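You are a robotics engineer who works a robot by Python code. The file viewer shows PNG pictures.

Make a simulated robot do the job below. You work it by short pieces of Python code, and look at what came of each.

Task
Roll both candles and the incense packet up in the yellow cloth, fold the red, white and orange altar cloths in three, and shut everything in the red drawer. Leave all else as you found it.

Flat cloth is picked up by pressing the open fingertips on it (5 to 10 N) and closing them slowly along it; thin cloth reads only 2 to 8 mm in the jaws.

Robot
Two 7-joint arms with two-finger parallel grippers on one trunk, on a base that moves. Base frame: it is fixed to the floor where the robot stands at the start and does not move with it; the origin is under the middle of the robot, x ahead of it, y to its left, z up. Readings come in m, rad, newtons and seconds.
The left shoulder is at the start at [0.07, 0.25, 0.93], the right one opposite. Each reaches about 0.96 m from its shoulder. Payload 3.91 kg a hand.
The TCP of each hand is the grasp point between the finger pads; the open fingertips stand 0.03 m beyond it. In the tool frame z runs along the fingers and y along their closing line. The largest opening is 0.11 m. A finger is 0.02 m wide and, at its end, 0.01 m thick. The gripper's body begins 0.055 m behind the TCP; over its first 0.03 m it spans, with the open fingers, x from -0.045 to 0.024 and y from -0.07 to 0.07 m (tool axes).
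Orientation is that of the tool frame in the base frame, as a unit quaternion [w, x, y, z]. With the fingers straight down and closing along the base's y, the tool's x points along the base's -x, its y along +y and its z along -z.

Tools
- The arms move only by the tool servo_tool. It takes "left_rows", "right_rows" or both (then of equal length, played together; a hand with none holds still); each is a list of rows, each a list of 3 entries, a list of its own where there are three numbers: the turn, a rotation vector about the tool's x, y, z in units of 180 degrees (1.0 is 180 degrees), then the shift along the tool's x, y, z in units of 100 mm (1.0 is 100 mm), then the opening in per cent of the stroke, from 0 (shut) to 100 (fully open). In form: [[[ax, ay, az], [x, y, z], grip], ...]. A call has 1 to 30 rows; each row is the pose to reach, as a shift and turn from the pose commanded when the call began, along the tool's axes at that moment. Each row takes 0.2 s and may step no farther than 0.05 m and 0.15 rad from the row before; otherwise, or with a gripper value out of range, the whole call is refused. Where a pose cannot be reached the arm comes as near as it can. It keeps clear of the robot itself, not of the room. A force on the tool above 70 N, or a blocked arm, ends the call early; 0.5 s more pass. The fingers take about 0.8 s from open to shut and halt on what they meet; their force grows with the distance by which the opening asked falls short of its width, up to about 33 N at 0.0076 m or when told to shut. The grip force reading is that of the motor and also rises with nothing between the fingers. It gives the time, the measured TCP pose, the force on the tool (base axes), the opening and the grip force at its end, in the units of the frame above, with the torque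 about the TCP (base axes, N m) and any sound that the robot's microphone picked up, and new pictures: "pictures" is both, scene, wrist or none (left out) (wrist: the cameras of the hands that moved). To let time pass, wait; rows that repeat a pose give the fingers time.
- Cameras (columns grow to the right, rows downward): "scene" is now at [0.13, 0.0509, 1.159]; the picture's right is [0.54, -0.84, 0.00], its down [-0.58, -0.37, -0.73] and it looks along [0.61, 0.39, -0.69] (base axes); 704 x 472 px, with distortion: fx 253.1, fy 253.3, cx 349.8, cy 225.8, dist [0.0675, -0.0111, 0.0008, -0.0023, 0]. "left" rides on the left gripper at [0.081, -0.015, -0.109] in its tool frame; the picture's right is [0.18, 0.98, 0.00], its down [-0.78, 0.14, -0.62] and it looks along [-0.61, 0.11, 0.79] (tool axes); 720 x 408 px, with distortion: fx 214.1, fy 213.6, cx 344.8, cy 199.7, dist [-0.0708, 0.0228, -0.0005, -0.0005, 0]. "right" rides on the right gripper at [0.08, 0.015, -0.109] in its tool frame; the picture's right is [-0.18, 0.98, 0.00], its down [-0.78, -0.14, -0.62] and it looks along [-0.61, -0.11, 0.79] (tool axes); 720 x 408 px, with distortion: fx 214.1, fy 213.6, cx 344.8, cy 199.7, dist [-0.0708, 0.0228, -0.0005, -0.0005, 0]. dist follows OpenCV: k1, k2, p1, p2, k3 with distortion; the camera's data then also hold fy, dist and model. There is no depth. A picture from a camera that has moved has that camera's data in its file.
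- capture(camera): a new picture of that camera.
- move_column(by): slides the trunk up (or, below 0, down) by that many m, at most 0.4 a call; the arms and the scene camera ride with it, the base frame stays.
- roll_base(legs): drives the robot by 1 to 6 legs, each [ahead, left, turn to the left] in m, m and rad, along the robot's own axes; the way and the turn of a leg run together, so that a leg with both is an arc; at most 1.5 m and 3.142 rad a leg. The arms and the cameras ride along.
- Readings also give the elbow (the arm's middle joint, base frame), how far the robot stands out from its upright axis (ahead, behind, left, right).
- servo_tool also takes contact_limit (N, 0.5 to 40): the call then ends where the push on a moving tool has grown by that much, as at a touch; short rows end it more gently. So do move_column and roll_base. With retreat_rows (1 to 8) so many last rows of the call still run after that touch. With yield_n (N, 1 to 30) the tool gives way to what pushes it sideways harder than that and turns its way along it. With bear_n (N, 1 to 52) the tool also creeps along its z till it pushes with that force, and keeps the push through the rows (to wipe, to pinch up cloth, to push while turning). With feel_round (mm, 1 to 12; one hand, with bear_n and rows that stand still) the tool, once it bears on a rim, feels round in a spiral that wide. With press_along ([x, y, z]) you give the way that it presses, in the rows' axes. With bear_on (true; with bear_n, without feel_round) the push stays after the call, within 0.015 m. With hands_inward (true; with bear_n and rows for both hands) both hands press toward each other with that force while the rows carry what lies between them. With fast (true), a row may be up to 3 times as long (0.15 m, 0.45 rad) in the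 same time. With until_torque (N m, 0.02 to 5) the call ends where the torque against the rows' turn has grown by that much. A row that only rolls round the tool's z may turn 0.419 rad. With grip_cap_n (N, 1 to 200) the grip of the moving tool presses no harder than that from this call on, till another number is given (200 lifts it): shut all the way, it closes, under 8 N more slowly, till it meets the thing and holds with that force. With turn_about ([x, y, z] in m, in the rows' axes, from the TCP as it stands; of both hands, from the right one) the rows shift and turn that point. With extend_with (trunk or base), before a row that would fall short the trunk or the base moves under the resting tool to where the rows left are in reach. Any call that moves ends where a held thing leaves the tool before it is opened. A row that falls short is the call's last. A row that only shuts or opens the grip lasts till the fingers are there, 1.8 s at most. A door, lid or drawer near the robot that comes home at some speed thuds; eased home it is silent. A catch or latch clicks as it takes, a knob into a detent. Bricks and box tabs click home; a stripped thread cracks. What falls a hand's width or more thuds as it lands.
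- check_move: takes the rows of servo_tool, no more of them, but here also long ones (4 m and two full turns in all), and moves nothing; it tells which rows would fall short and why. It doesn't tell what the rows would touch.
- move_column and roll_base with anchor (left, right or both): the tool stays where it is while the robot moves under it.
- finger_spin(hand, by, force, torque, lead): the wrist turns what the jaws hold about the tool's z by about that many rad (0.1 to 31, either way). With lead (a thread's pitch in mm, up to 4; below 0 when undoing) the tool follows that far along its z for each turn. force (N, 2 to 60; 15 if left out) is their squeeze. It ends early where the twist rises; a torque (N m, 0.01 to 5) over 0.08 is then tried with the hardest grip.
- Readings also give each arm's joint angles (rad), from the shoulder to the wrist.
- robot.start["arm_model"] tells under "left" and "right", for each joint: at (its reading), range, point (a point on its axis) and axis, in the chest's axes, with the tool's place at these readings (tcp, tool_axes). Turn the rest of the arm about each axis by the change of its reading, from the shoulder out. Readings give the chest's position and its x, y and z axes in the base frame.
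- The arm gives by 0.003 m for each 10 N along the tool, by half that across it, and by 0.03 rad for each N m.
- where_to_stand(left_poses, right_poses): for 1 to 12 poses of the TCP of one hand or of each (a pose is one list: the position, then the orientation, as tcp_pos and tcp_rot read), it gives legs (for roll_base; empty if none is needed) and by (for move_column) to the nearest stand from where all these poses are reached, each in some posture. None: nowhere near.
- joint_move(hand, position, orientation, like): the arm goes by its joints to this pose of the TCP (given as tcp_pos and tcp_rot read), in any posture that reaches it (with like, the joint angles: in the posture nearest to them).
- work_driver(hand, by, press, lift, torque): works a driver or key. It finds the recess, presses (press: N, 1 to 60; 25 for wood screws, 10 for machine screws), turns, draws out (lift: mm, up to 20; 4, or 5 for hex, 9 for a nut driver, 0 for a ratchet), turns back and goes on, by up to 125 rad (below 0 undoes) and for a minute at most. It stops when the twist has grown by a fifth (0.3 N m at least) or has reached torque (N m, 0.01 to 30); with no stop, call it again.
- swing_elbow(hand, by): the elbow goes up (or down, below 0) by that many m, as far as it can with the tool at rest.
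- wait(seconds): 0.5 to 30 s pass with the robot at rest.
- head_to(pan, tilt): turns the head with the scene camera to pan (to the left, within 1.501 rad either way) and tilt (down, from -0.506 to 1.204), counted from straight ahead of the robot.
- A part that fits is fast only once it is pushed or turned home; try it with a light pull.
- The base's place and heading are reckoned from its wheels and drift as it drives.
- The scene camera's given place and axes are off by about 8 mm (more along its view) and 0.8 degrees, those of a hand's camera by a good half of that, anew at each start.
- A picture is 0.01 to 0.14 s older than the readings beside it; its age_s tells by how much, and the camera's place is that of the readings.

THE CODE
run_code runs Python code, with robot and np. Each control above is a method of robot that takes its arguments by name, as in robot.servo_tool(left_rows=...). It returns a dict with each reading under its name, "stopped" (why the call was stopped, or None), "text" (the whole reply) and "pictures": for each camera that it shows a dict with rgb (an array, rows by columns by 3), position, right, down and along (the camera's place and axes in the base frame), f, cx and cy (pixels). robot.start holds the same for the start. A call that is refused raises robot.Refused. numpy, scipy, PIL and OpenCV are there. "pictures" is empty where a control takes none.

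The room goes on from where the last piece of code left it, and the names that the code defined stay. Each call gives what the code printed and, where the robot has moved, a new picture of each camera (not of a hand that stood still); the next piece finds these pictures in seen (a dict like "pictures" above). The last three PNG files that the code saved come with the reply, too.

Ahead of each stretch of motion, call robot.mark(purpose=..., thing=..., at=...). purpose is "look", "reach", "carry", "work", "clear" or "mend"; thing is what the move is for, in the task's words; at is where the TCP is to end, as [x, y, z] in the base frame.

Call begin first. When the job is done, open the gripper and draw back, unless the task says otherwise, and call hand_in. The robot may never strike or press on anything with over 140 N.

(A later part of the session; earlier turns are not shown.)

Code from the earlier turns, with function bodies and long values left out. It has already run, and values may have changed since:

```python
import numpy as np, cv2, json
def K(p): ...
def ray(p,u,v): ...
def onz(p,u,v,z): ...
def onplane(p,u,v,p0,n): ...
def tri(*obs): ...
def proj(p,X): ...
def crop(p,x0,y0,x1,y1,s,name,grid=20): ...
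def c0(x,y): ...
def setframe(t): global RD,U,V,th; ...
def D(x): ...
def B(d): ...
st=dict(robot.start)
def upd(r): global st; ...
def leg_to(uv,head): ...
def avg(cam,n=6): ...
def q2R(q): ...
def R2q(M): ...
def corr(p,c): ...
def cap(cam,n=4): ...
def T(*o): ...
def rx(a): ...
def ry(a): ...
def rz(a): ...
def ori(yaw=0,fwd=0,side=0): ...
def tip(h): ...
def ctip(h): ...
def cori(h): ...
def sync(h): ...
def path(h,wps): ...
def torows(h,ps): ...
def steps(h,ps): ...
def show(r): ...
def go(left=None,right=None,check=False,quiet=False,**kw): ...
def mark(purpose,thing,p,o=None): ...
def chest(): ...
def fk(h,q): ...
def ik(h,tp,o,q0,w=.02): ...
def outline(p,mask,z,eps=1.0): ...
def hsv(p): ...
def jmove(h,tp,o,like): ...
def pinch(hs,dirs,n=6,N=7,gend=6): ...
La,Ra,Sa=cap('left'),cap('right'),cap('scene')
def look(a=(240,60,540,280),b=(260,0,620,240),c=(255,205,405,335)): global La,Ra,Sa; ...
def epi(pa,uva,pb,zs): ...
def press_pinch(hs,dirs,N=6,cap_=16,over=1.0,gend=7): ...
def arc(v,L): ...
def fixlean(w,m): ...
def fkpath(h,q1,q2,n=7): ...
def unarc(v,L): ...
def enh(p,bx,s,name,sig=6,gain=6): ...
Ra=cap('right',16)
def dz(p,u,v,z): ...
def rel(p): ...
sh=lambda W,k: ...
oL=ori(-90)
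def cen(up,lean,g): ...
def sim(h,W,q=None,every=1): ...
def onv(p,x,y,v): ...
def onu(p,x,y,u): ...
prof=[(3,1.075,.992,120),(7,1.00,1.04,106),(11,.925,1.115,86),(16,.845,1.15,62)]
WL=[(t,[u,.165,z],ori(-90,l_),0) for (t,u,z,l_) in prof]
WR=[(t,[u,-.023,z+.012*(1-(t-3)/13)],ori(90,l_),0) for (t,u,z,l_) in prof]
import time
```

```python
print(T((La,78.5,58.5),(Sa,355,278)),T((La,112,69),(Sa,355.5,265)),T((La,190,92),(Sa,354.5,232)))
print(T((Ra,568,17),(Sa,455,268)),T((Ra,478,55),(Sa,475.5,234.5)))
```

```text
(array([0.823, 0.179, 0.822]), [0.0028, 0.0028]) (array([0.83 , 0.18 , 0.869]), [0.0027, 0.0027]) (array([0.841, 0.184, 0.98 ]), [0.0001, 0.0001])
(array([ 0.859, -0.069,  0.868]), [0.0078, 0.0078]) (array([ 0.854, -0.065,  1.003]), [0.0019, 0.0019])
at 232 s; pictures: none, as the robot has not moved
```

```python
sync('left');sync('right')
def two(prof,vl,vr,g=0,dl=(0,0),dr=(0,0)):
    "prof rows: (row,u,z,lean[,opening]); vl, vr: scalar or list"
    n=len(prof);vl=np.broadcast_to(vl,n);vr=np.broadcast_to(vr,n)
    G=[p[4] if len(p)>4 else g for p in prof]
    return dict(left=[(p[0],[p[1]+dl[0],a,p[2]+dl[1]],ori(-90,p[3]),k) for p,a,k in zip(prof,vl,G)],
                right=[(p[0],[p[1]+dr[0],a,p[2]+dr[1]],ori(90,p[3]),k) for p,a,k in zip(prof,vr,G)])
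prof=[(5,.885,1.140,52),(9,.897,1.118,45),(12,.868,1.085,42),(17,.788,1.005,34),(21,.728,.945,24)]
W=two(prof,[.122,.101,.101,.101,.101],[-.069,-.092,-.092,-.092,-.092])
go(**W,check=True)
sim('left',W['left'],every=4);sim('right',W['right'],every=4)
```

```text
left steps 0.027 0.044
right steps 0.027 0.044
right hand would fall short: row 19, 20, 21 (row 19: joint 4 at its end (1 is at the shoulder); short by 0.028 m and 0.035 rad; the last pose is in reach with the trunk moved by 0.1 m; with extend_with the robot looks for a place from which the rows are in reach)
l 4 [0.878 0.131 1.143] [ 1.586  0.345 -1.283  2.133  0.761 -1.905 -0.054] 0.0 elb [0.768 0.484 1.182] wr [0.7   0.131 1.272]
l 8 [0.896 0.103 1.125] [ 1.564  0.276 -1.27   1.993  0.836 -1.876 -0.091] 0.0 elb [0.775 0.457 1.174] wr [0.736 0.103 1.276]
l 12 [0.868 0.101 1.085] [ 1.503  0.268 -1.285  2.044  0.868 -1.906 -0.029] 0.0 elb [0.775 0.454 1.15 ] wr [0.721 0.101 1.248]
l 16 [0.804 0.101 1.021] [ 1.408  0.252 -1.34   2.167  0.906 -1.957  0.123] 0.0 elb [0.773 0.448 1.112] wr [0.676 0.101 1.2  ]
l 20 [0.734 0.101 0.951] [ 1.304  0.231 -1.427  2.253  0.96  -1.955  0.281] 0.0 elb [0.765 0.439 1.07 ] wr [0.636 0.101 1.148]
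r 4 [ 0.878 -0.06   1.143] [ 1.57   0.831 -1.223  2.33   0.864 -1.681 -0.231] 0.0 elb [ 0.664 -0.416  1.175] wr [ 0.7   -0.06   1.272]
r 8 [ 0.896 -0.09   1.125] [ 1.547  0.894 -1.207  2.242  0.982 -1.62  -0.34 ] 0.0 elb [ 0.646 -0.433  1.17 ] wr [ 0.736 -0.09   1.276]
r 12 [ 0.868 -0.092  1.085] [ 1.498  0.925 -1.228  2.306  1.011 -1.631 -0.297] 0.0 elb [ 0.636 -0.441  1.157] wr [ 0.721 -0.092  1.249]
r 16 [ 0.804 -0.092  1.021] [ 1.407  0.972 -1.277  2.454  1.013 -1.653 -0.184] 0.0 elb [ 0.619 -0.452  1.135] wr [ 0.676 -0.092  1.2  ]
r 17 [ 0.788 -0.092  1.005] [ 1.386  0.971 -1.292  2.463  1.031 -1.659 -0.168] 0.069 elb [ 0.619 -0.452  1.13 ] wr [ 0.674 -0.091  1.19 ]
r 18 [ 0.77  -0.092  0.987] [ 1.365  0.968 -1.309  2.463  1.065 -1.664 -0.156] 0.148 elb [ 0.619 -0.451  1.124] wr [ 0.674 -0.089  1.179]
r 19 [ 0.75  -0.092  0.967] [ 1.34   0.964 -1.333  2.463  1.092 -1.666 -0.142] 0.233 elb [ 0.619 -0.45   1.118] wr [ 0.674 -0.087  1.166]
r 20 [ 0.734 -0.092  0.951] [ 1.321  0.962 -1.356  2.463  1.114 -1.663 -0.13 ] 0.283 elb [ 0.619 -0.45   1.112] wr [ 0.673 -0.086  1.154]
r 21 [ 0.728 -0.092  0.945] [ 1.317  0.965 -1.365  2.463  1.142 -1.659 -0.128] 0.263 elb [ 0.618 -0.45   1.111] wr [ 0.673 -0.086  1.151]
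at 234 s; pictures: scene
```

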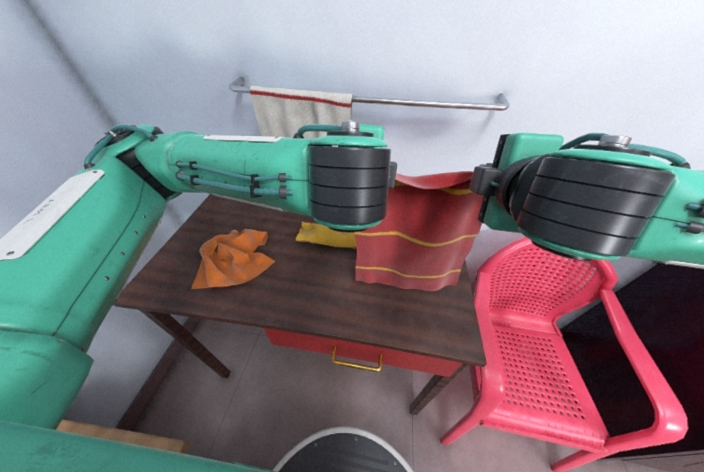

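```python
keys=[(.897,1.118,45),(.788,1.005,24),(.725,.94,5),(.69,.86,-15),(.742,.785,-45),(.76,.81,-40),(.912,.765,0),(.80,.875,10),(.688,.785,45),(.67,.805,40)]
for dzz in (.06,.10,.14):
    print('trunk',dzz)
    for h,v,yw in(('left',.101,-90),('right',-.092,90)):
        q=np.array(st[h+'_joint angles']);out=[]
        for u,z,l_ in keys:
            q,e,el=ik(h,(u,v,z-dzz),ori(yw,l_),np.r_[1.35,q[1],-1.55,q[3:]]);out.append('(%.2f %.2f %.2f%s)'%(q[1],q[3],q[5],'!' if e>.02 else ''))
        print(' ',h,' '.join(out))
```

```text
trunk 0.06
  left (0.28 2.01 -1.84) (0.27 2.12 -1.88) (0.29 2.08 -1.78) (0.31 1.91 -1.62) (0.17 1.25 -1.75) (0.20 1.31 -1.66) (0.18 1.29 -1.27) (0.31 1.89 -1.48) (0.14 2.09 -1.83) (0.17 2.16 -1.87)
  right (0.93 2.26 -1.52) (0.98 2.39 -1.55) (0.97 2.35 -1.54) (0.91 2.16 -1.50) (0.64 1.49 -1.73) (0.67 1.55 -1.69) (0.65 1.52 -1.25) (0.90 2.14 -1.38) (0.95 2.37 -1.45) (0.96 2.46 -1.49)
trunk 0.1
  left (0.29 2.01 -1.80) (0.29 2.10 -1.82) (0.30 2.06 -1.72) (0.31 1.86 -1.57) (0.14 1.16 -1.72) (0.17 1.23 -1.63) (0.15 1.21 -1.22) (0.30 1.85 -1.43) (0.15 2.00 -1.77) (0.18 2.08 -1.80)
  right (0.94 2.27 -1.47) (0.98 2.38 -1.49) (0.96 2.32 -1.48) (0.89 2.11 -1.44) (0.60 1.41 -1.70) (0.63 1.48 -1.65) (0.62 1.45 -1.19) (0.88 2.09 -1.32) (0.92 2.27 -1.40) (0.93 2.36 -1.44)
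trunk 0.14
  left (0.30 2.01 -1.75) (0.30 2.08 -1.76) (0.31 2.02 -1.66) (0.30 1.80 -1.52) (0.10 1.05 -1.69) (0.14 1.14 -1.61) (0.12 1.11 -1.16) (0.29 1.80 -1.38) (0.15 1.90 -1.70) (0.19 1.99 -1.73)
  right (0.94 2.27 -1.42) (0.97 2.35 -1.44) (0.95 2.28 -1.42) (0.87 2.04 -1.39) (0.56 1.31 -1.67) (0.59 1.39 -1.61) (0.58 1.37 -1.12) (0.86 2.03 -1.26) (0.88 2.16 -1.35) (0.89 2.25 -1.39)
at 234 s; pictures: none, as the robot has not moved
```

```python
mark('carry','red altar cloth',[.725,.101,.94],oL)
r=upd(robot.move_column(by=.07,anchor='both'));show(r);sync('left');sync('right')
prof=[(5,.885,1.140,52),(9,.897,1.118,45),(12,.868,1.085,38),(17,.788,1.005,22),(21,.728,.945,6)]
W=two(prof,[.122,.101,.101,.101,.101],[-.069,-.092,-.092,-.092,-.092])
go(**W,check=True)
```

```text
t 235.9 stopped: None
left tip [0.844 0.165 1.149] w 0.0019 gf 19.6 F [-0.1 -0.9  0. ] q [1.429, 0.422, -1.393, 2.356, 0.449, -1.962, 0.005] elb [0.75 0.51 1.19]
right tip [ 0.845 -0.023  1.149] w 0.0092 gf 19.5 F [-0.4 -0.5 -0.1] q [1.475, 0.749, -1.417, 2.489, 0.499, -1.761, -0.021] elb [ 0.68 -0.39  1.21]
left steps 0.026 0.07
right steps 0.026 0.07
every row is in reach
at 236 s; pictures: scene
```

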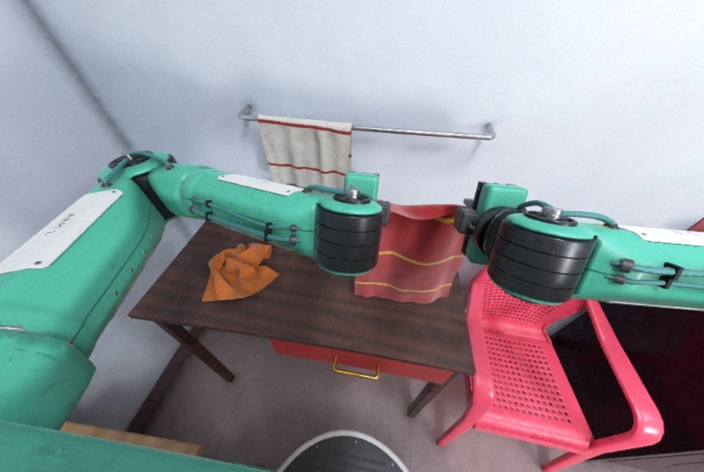

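```python
mark('work','red altar cloth',[.728,.101,.945],oL)
r=go(**W)
look(a=(200,0,600,240),b=(120,0,520,240),c=(320,220,500,380))
```

```text
t 240.6 stopped: None
left tip [0.728 0.101 0.945] w 0.0019 gf 19.7 F [-0.   0.3  0. ] q [1.274, 0.297, -1.511, 2.086, 1.201, -1.703, 0.188] elb [0.76 0.47 1.13]
right tip [ 0.727 -0.092  0.946] w 0.0089 gf 17.4 F [ 0.1 -0.1  0.3] q [1.243, 0.977, -1.463, 2.365, 1.22, -1.562, -0.199] elb [ 0.61 -0.45  1.17]
  > left joints allow a turn about the tool's z of: [3.316, -2.967]
  > right joints allow a turn about the tool's z of: [3.316, -2.793]
at 241 s; pictures: scene, right, left, a.png, b.png, c.png
```

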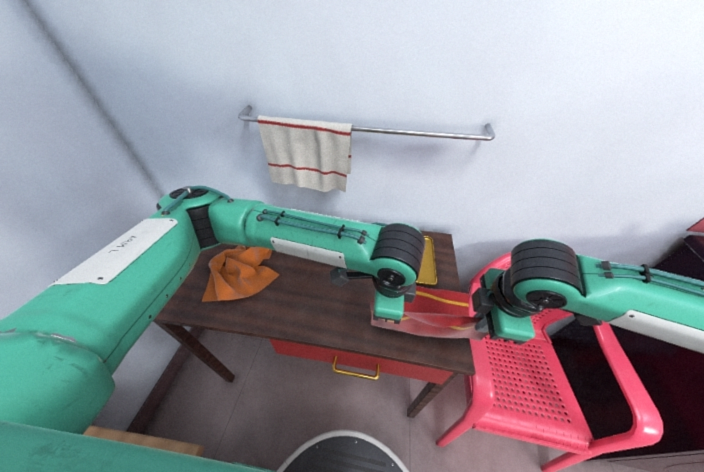

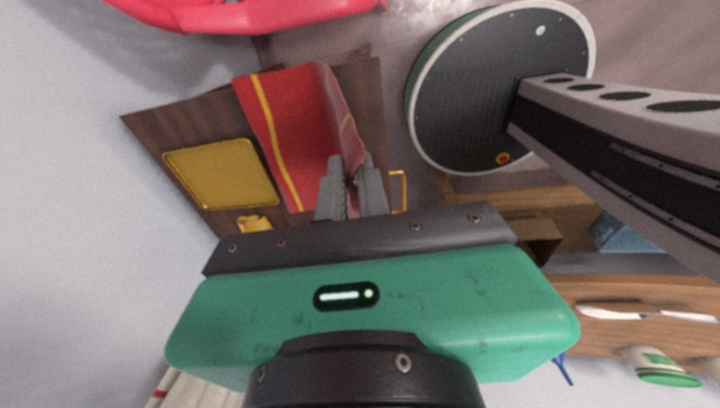

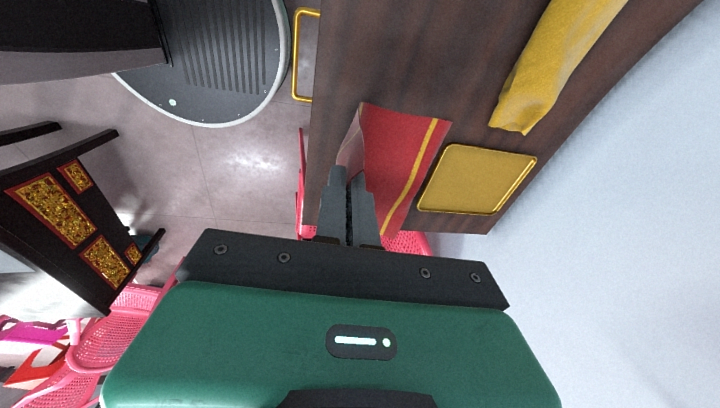

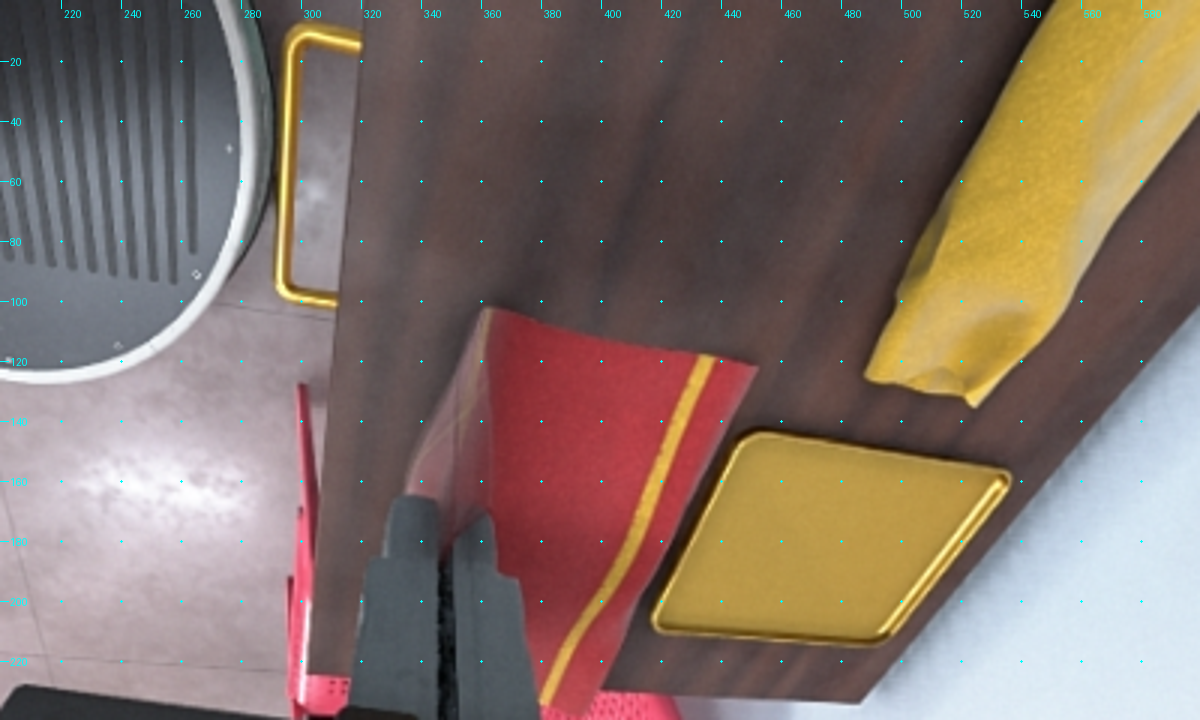

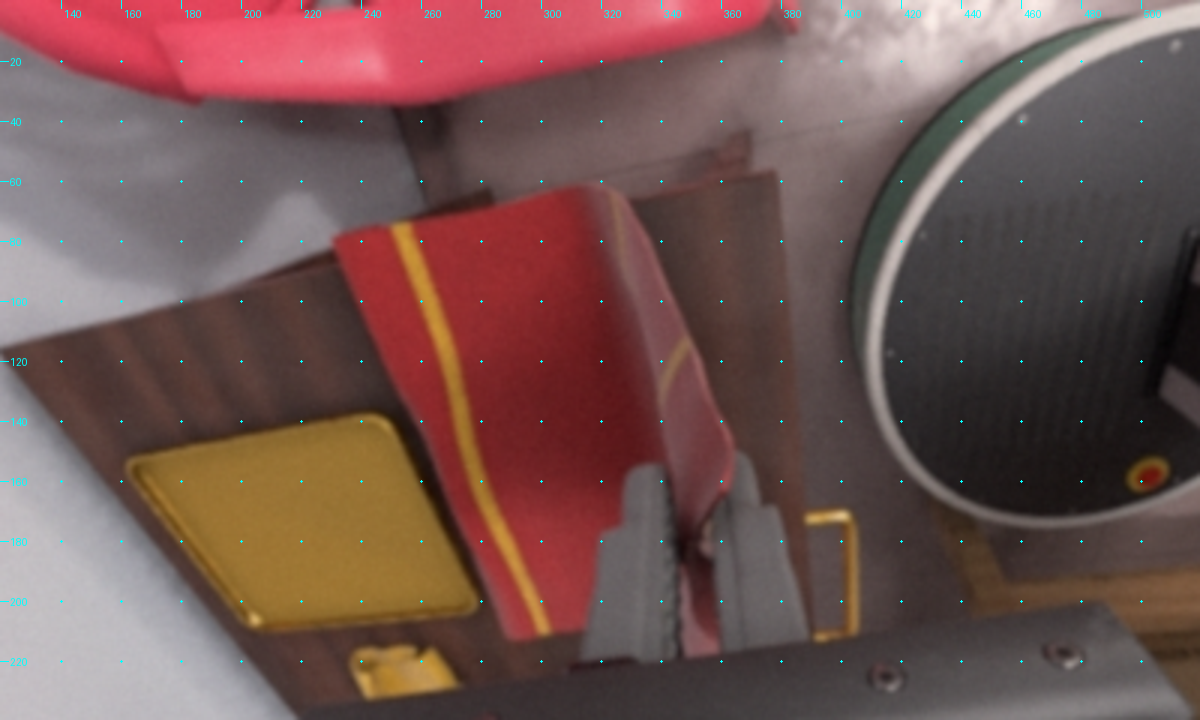

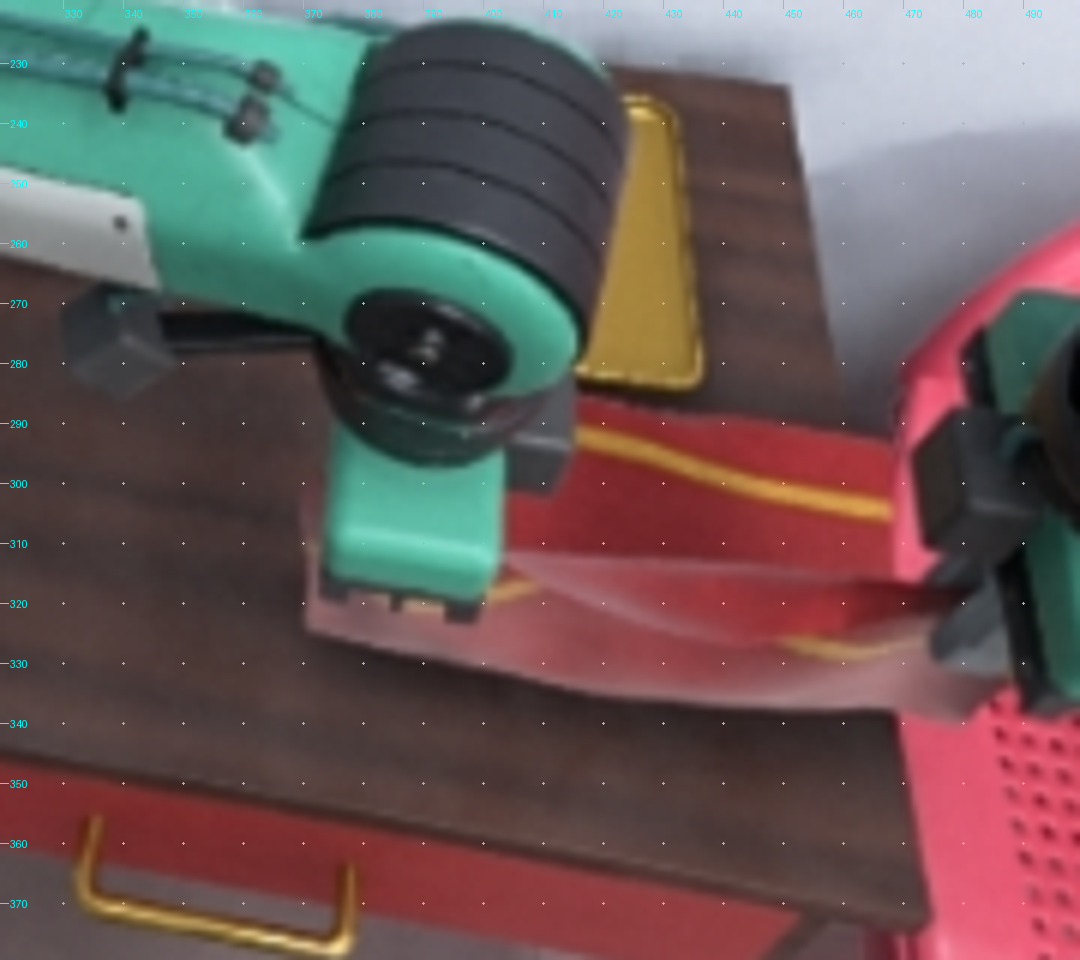

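```python
print('L corner',dz(La,452,122,.762),'stripe',dz(La,435,118.5,.762),'side',dz(La,400,113,.762),dz(La,375,106,.763),'mid stripe',T((La,362.5,103),(Sa,370.5,311)))
print('L from right cam',dz(Ra,288,213,.762),dz(Ra,301,211,.762))
print('R corner',dz(Ra,230.5,79,.762),'stripe',dz(Ra,253,73.5,.762),'side',dz(Ra,285,68,.762),dz(Ra,308,62,.764))
print('hem',[dz(Ra,*a,.762) for a in [(243,104),(259,138),(275,175)]],[dz(La,*a,.762) for a in [(436,150),(420,185),(404,222)]])
print('desk',dz(Ra,378,57,.76),dz(Ra,120,115,.76),'tray',dz(Ra,250,140,.768),dz(Ra,279,202,.768),dz(La,446,146,.768))
print('held corner L', T((La,335,163),(Sa,371,324)) )
```

```text
L corner [0.923 0.11  0.762] stripe [0.892 0.11  0.762] side [0.833 0.109 0.762] [0.792 0.113 0.763] mid stripe (array([0.754, 0.131, 0.863]), [0.0054, 0.0054])
L from right cam [0.92  0.12  0.762] [0.887 0.116 0.762]
R corner [ 0.912 -0.152  0.762] stripe [ 0.874 -0.152  0.762] side [ 0.824 -0.149  0.762] [ 0.789 -0.15   0.764]
hem [array([ 0.909, -0.115,  0.762]), array([ 0.908, -0.057,  0.762]), array([0.909, 0.02 , 0.762])] [array([0.918, 0.06 , 0.762]), array([ 0.918, -0.014,  0.762]), array([ 0.922, -0.113,  0.762])]
desk [ 0.696 -0.139  0.76 ] [ 1.153 -0.14   0.76 ] tray [ 0.922 -0.058  0.768] [0.924 0.082 0.768] [0.928 0.072 0.768]
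held corner L (array([0.709, 0.117, 0.938]), [0.0161, 0.0161])
at 241 s; pictures: none, as the robot has not moved
```

```python
prof=[(3,.765,.99,14),(8,.86,1.095,32),(12,.925,1.152,42),(15,.948,1.150,42),(17,.948,1.146,42)]
W1=two(prof,[.102,.104,.106,.106,.106],[-.091,-.090,-.089,-.089,-.089])
prof=[(3,.925,1.126,42),(6,.885,1.105,38),(9,.84,1.072,32),(13,.772,1.007,20),(17,.712,.947,4)]
W2=two(prof,.106,-.089)
go(left=W1['left']+sh(W2['left'],-17)[:3],right=W1['right']+sh(W2['right'],-17)[:3],check=True)
mark('mend','red altar cloth',[.948,.106,1.146],oL)
r=go(**W1)
go(**W2,check=True)
look(a=(100,0,500,240),b=(220,0,620,240),c=(320,150,500,330))
```

```text
left steps 0.029 0.063
right steps 0.029 0.063
every row is in reach
t 245.6 stopped: None
left tip [0.947 0.106 1.147] w 0.0019 gf 19.1 F [ 0.  -0.5  0.3] q [1.623, 0.312, -1.438, 1.857, 0.916, -1.66, -0.094] elb [0.77 0.47 1.26]
right tip [ 0.947 -0.089  1.147] w 0.0089 gf 18.6 F [-0.3 -0.3  0.3] q [1.524, 0.86, -1.304, 2.091, 0.969, -1.515, -0.396] elb [ 0.65 -0.42  1.23]
  > left joints allow a turn about the tool's z of: [3.142, -3.491]
  > right joints allow a turn about the tool's z of: [3.84, -2.793]
left steps 0.026 0.07
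right steps 0.026 0.07
every row is in reach
at 246 s; pictures: scene, right, left, a.png, b.png, c.png
```

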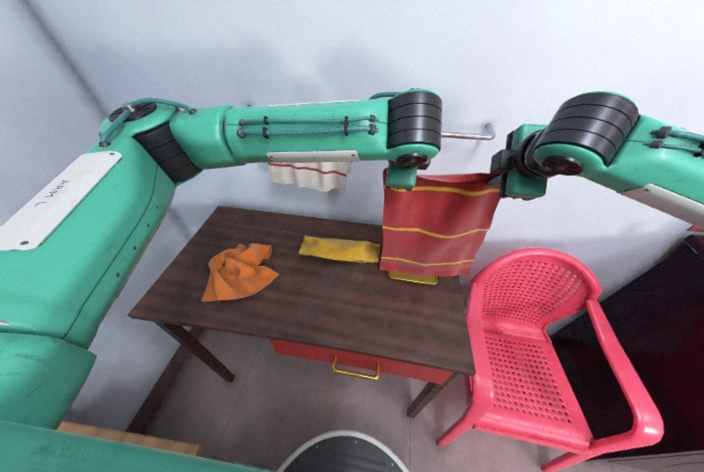

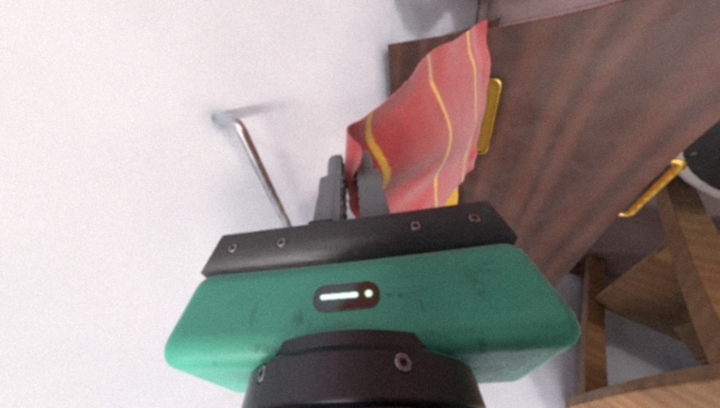

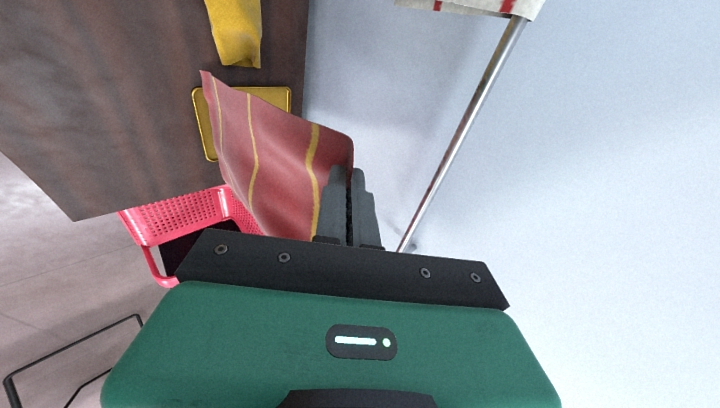

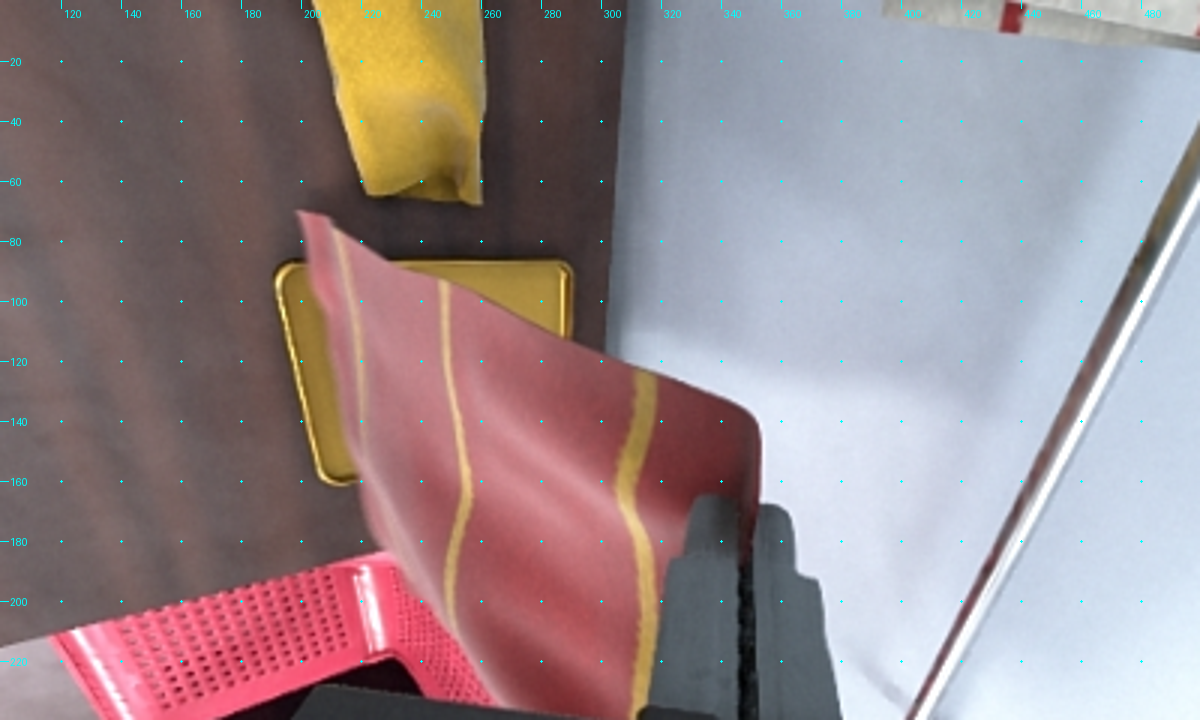

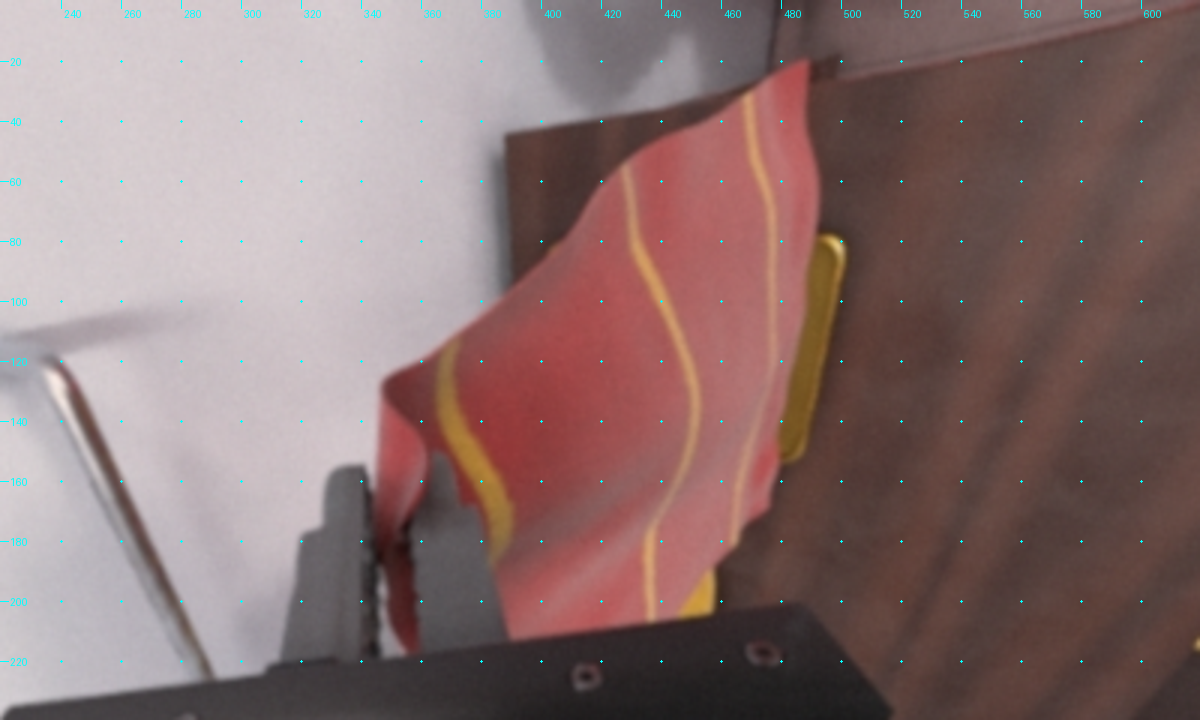

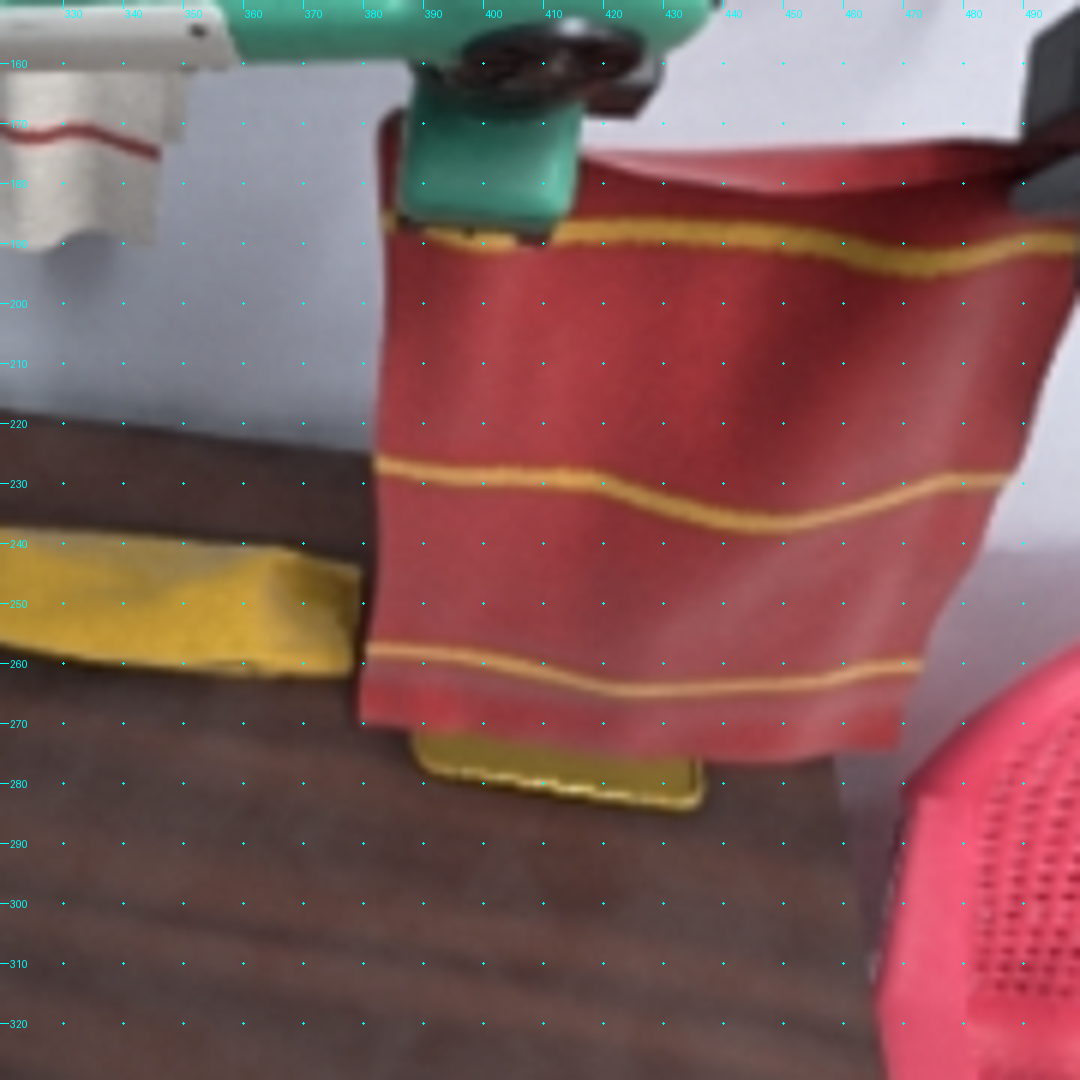

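```python
print('L',T((La,198.5,69.5),(Sa,379.3,270)),T((La,211.5,75.5),(Sa,380.5,257.5)),T((La,247.5,93),(Sa,381.7,226.7)),T((La,315,123),(Sa,383,186)))
print('R',T((Ra,489,19.5),(Sa,469.3,274)),T((Ra,469,31),(Sa,473,260.5)),T((Ra,428,55),(Sa,487,229.5)))
print('Lcorner by right',T((Ra,476,169),(Sa,379.3,270),(La,198.5,69.5)))
```

```text
L (array([0.944, 0.11 , 0.773]), [0.0015, 0.0015]) (array([0.948, 0.112, 0.834]), [0.0011, 0.0011]) (array([0.949, 0.121, 0.969]), [0.0023, 0.0023]) (array([0.947, 0.132, 1.106]), [0.0019, 0.0019])
R (array([ 0.946, -0.152,  0.816]), [0.0003, 0.0003]) (array([ 0.955, -0.145,  0.87 ]), [0.0005, 0.0005]) (array([ 0.955, -0.136,  0.996]), [0.0005, 0.0005])
Lcorner by right (array([0.934, 0.112, 0.79 ]), [0.0048, 0.0021, 0.0066])
at 246 s; pictures: none, as the robot has not moved
```

```python
prof=[(3,.934,1.132,42),(6,.897,1.116,38),(9,.852,1.090,32),(13,.782,1.026,20),(17,.716,.960,4)]
W2=two(prof,.106,-.088,dr=(.003,-.022))
go(**W2,check=True)
mark('work','red altar cloth',[.716,.106,.96],oL)
r=go(**W2)
look(a=(200,0,600,240),b=(120,0,520,240),c=(320,220,500,380))
```

```text
left steps 0.029 0.07
right steps 0.029 0.07
every row is in reach
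t 250.6 stopped: None
left tip [0.717 0.106 0.96 ] w 0.0019 gf 19.4 F [0.1 0.1 0.7] q [1.337, 0.305, -1.525, 2.115, 1.29, -1.679, 0.222] elb [0.76 0.47 1.15]
right tip [ 0.718 -0.088  0.939] w 0.0089 gf 17.7 F [-0.7  0.  -0.1] q [1.23, 0.963, -1.468, 2.363, 1.237, -1.569, -0.185] elb [ 0.61 -0.45  1.16]
  > left joints allow a turn about the tool's z of: [3.142, -2.793]
  > right joints allow a turn about the tool's z of: [3.316, -2.793]
at 251 s; pictures: scene, right, left, a.png, b.png, c.png
```

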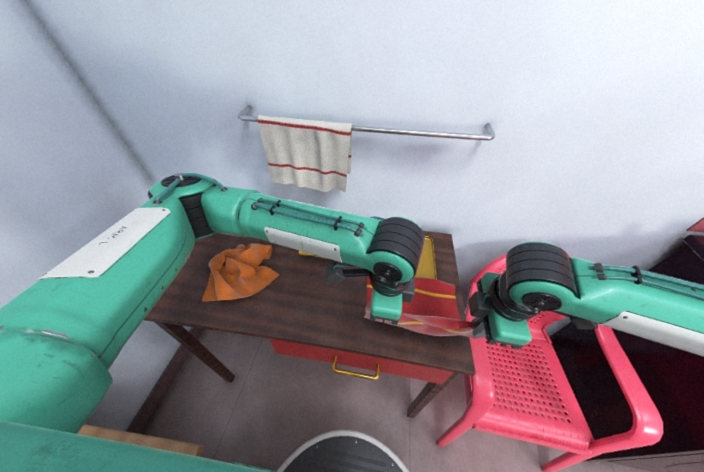

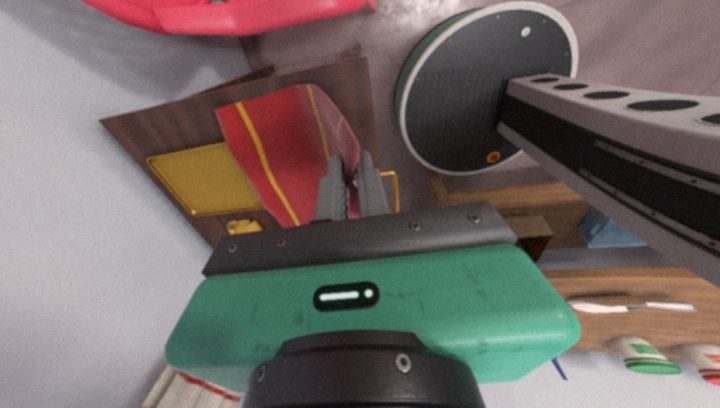

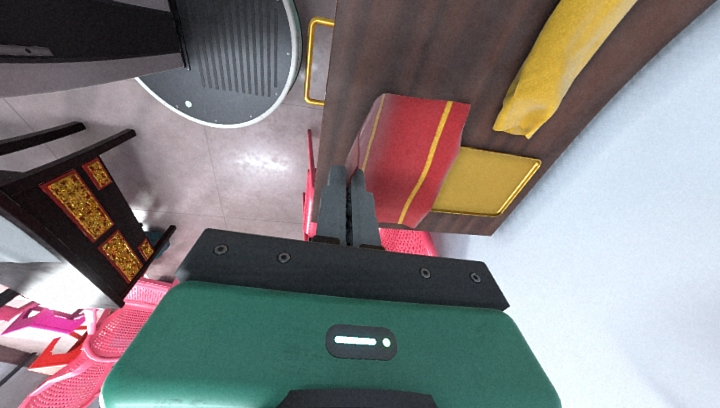

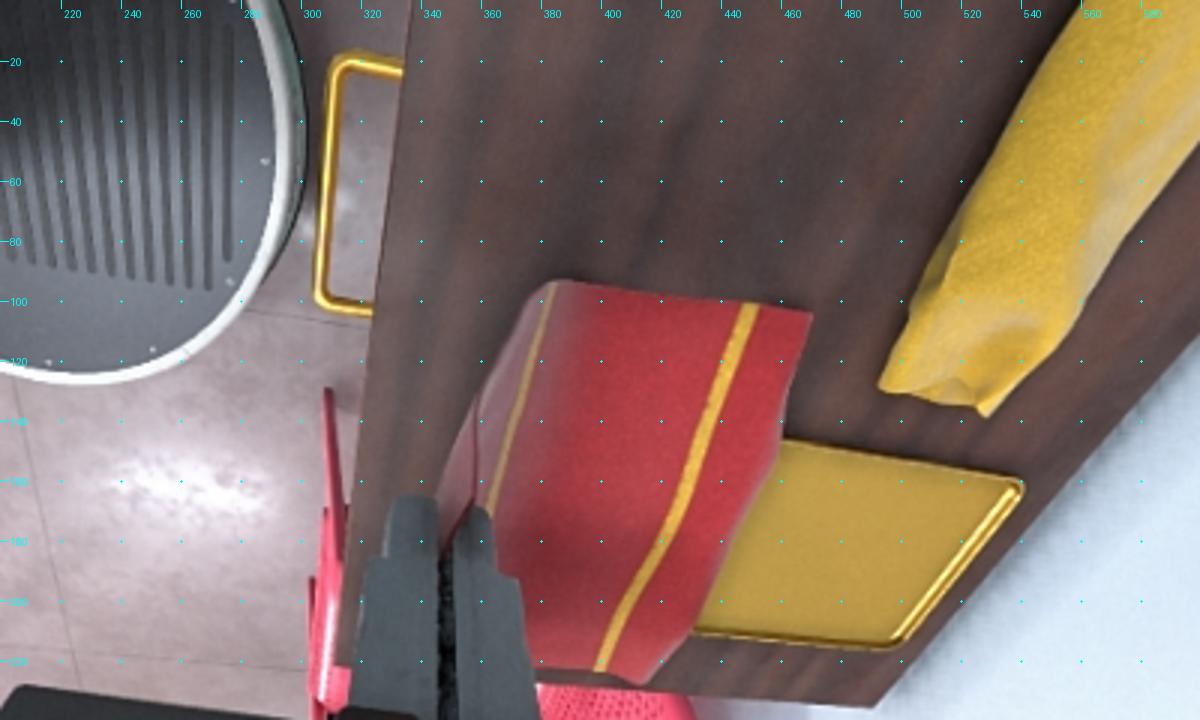

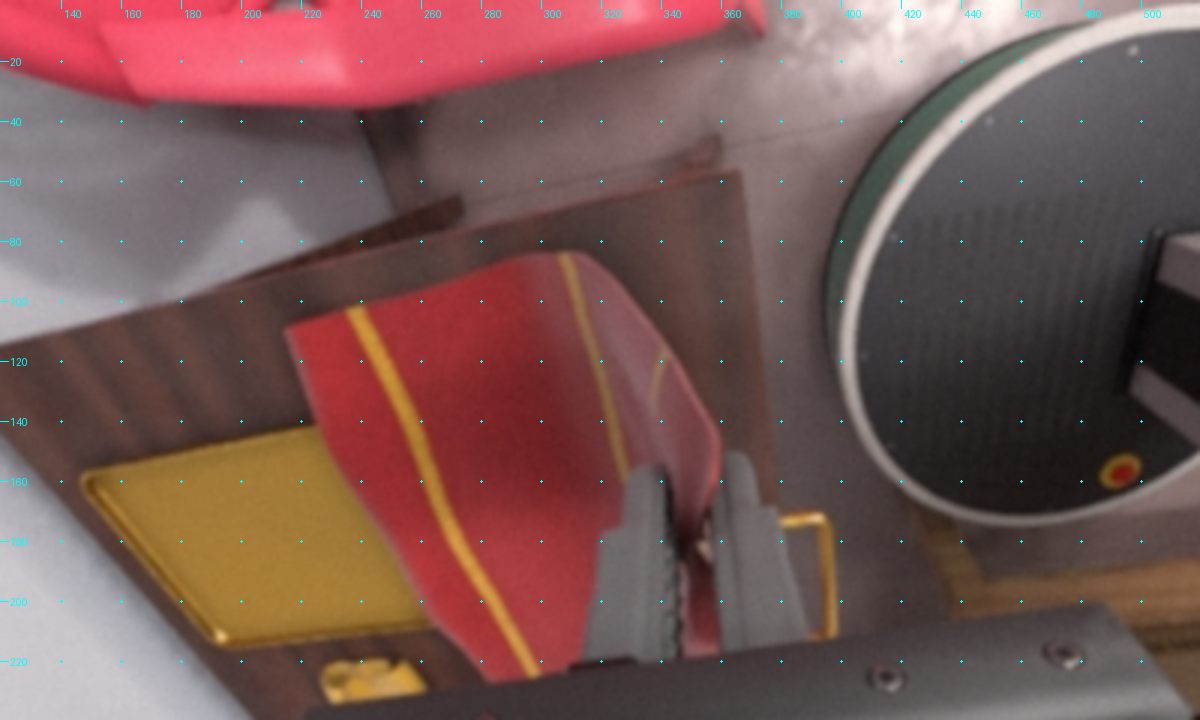

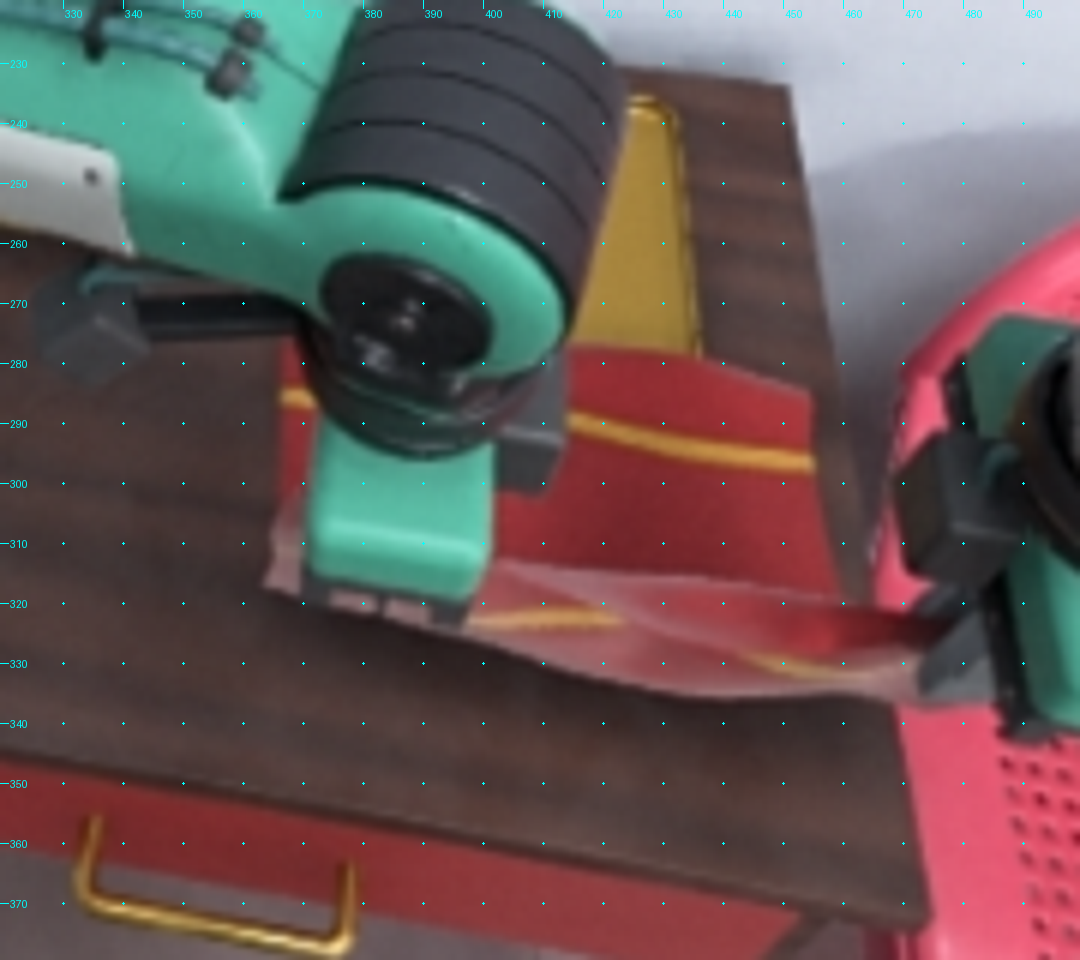

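```python
print(tip('left'),tip('right'),st['t'] if 't' in st else '')
La,Ra,Sa=cap('left'),cap('right'),cap('scene')
print('L corner',dz(La,470,104.5,.762),'stripe',dz(La,449.5,101,.762),'side',dz(La,420,98,.762),'mid stripe',onv(La,384.5,93.5,.145))
print('R corner',dz(Ra,214.5,109.5,.762),'stripe',dz(Ra,238,102.5,.762),'side',dz(Ra,270,93,.762),'mid stripe',onv(Ra,308.5,84,-.11))
print('hem R',[dz(Ra,*a,.769) for a in [(224,143),(240,171),(262,208)]],'stripe',[dz(Ra,*a,.764) for a in [(256,138),(267,173),(288,208)]])
print('hem L',[dz(La,*a,.769) for a in [(460,147),(446,178),(431,208)]],'stripe',[dz(La,*a,.764) for a in [(435,140),(425,172),(407,203)]])
crop(La,400,90,490,235,8,'a.png',10);crop(Ra,200,90,300,235,8,'b.png',10)
```

```text
[0.717 0.106 0.96 ] [ 0.718 -0.088  0.939] 250.6
L corner [0.927 0.145 0.762] stripe [0.891 0.143 0.762] side [0.843 0.139 0.762] mid stripe [0.77  0.145 0.825]
R corner [ 0.937 -0.115  0.762] stripe [ 0.893 -0.117  0.762] side [ 0.839 -0.12   0.762] mid stripe [ 0.8   -0.11   0.683]
hem R [array([ 0.946, -0.063,  0.769]), array([ 0.945, -0.007,  0.769]), array([0.943, 0.085, 0.769])] stripe [array([ 0.889, -0.059,  0.764]), array([0.899, 0.008, 0.764]), array([0.89 , 0.096, 0.764])]
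hem L [array([0.942, 0.077, 0.769]), array([0.947, 0.013, 0.769]), array([ 0.949, -0.063,  0.769])] stripe [array([0.894, 0.08 , 0.764]), array([0.902, 0.017, 0.764]), array([ 0.894, -0.06 ,  0.764])]
at 251 s; pictures: a.png, b.png
```

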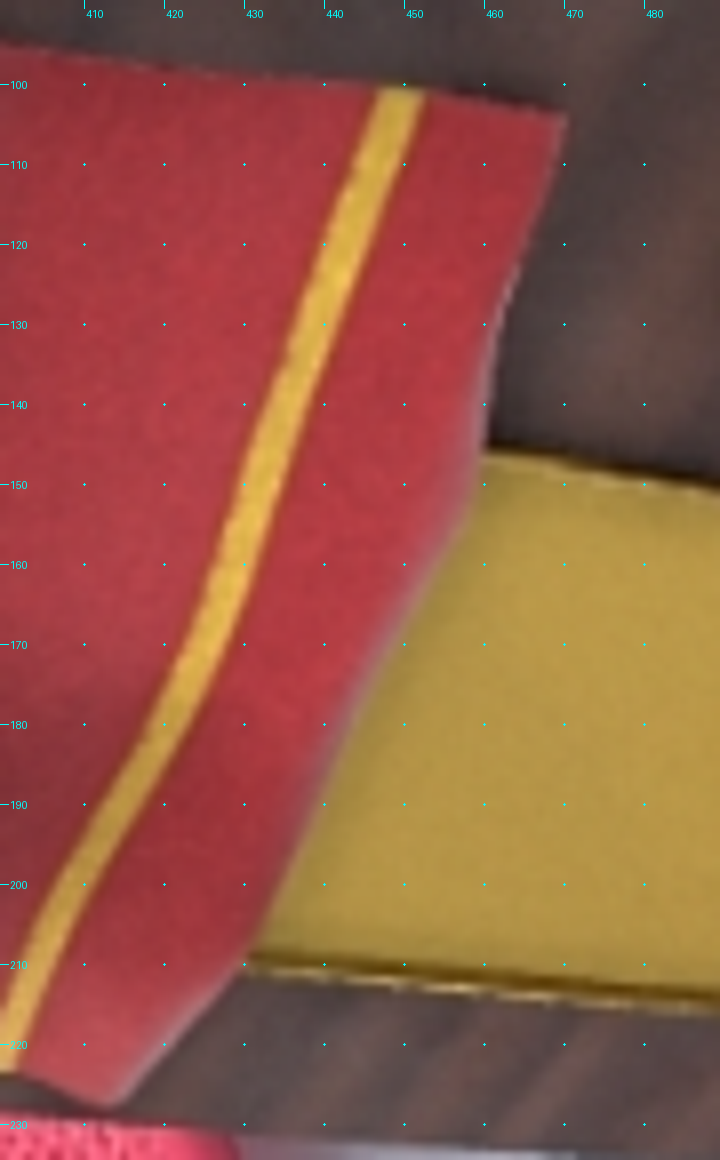

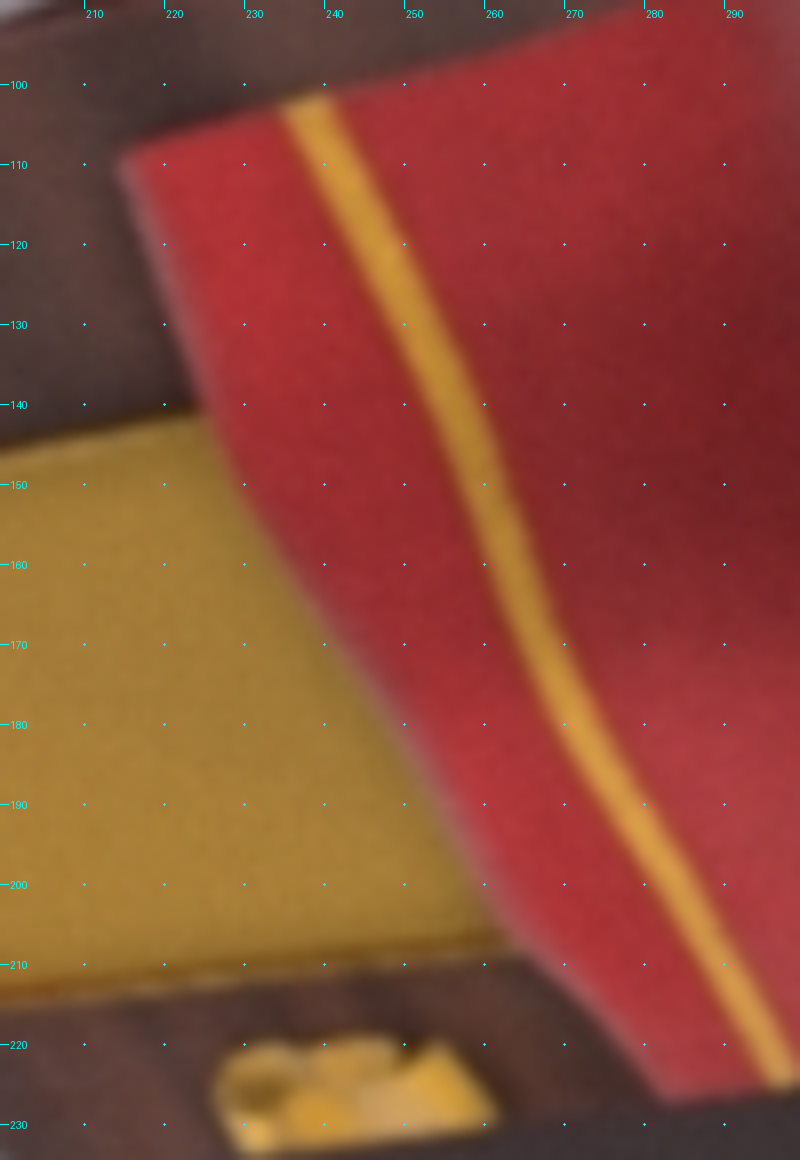

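```python
prof=[(5,.668,.945,-12)]
W=two(prof,.106,-.088,dr=(.004,-.022))
go(**W,check=True)
mark('work','red altar cloth',[.668,.106,.945],oL)
r=go(**W)
look(a=(340,70,520,240),b=(160,70,340,240),c=(340,230,500,360))
```

```text
left steps 0.013 0.056
right steps 0.013 0.056
every row is in reach
t 252.8 stopped: None
left tip [0.668 0.106 0.945] w 0.0019 gf 19.6 F [0.1 0.6 0.1] q [1.248, 0.311, -1.487, 2.072, 1.496, -1.665, 0.187] elb [0.75 0.47 1.12]
right tip [ 0.671 -0.089  0.924] w 0.0078 gf 21.1 F [0.  0.1 0.2] q [1.19, 0.949, -1.47, 2.307, 1.47, -1.609, -0.222] elb [ 0.61 -0.44  1.15]
  > left joints allow a turn about the tool's z of: [3.142, -2.793]
  > right joints allow a turn about the tool's z of: [3.142, -2.793]
at 253 s; pictures: scene, right, left, a.png, b.png, c.png
```

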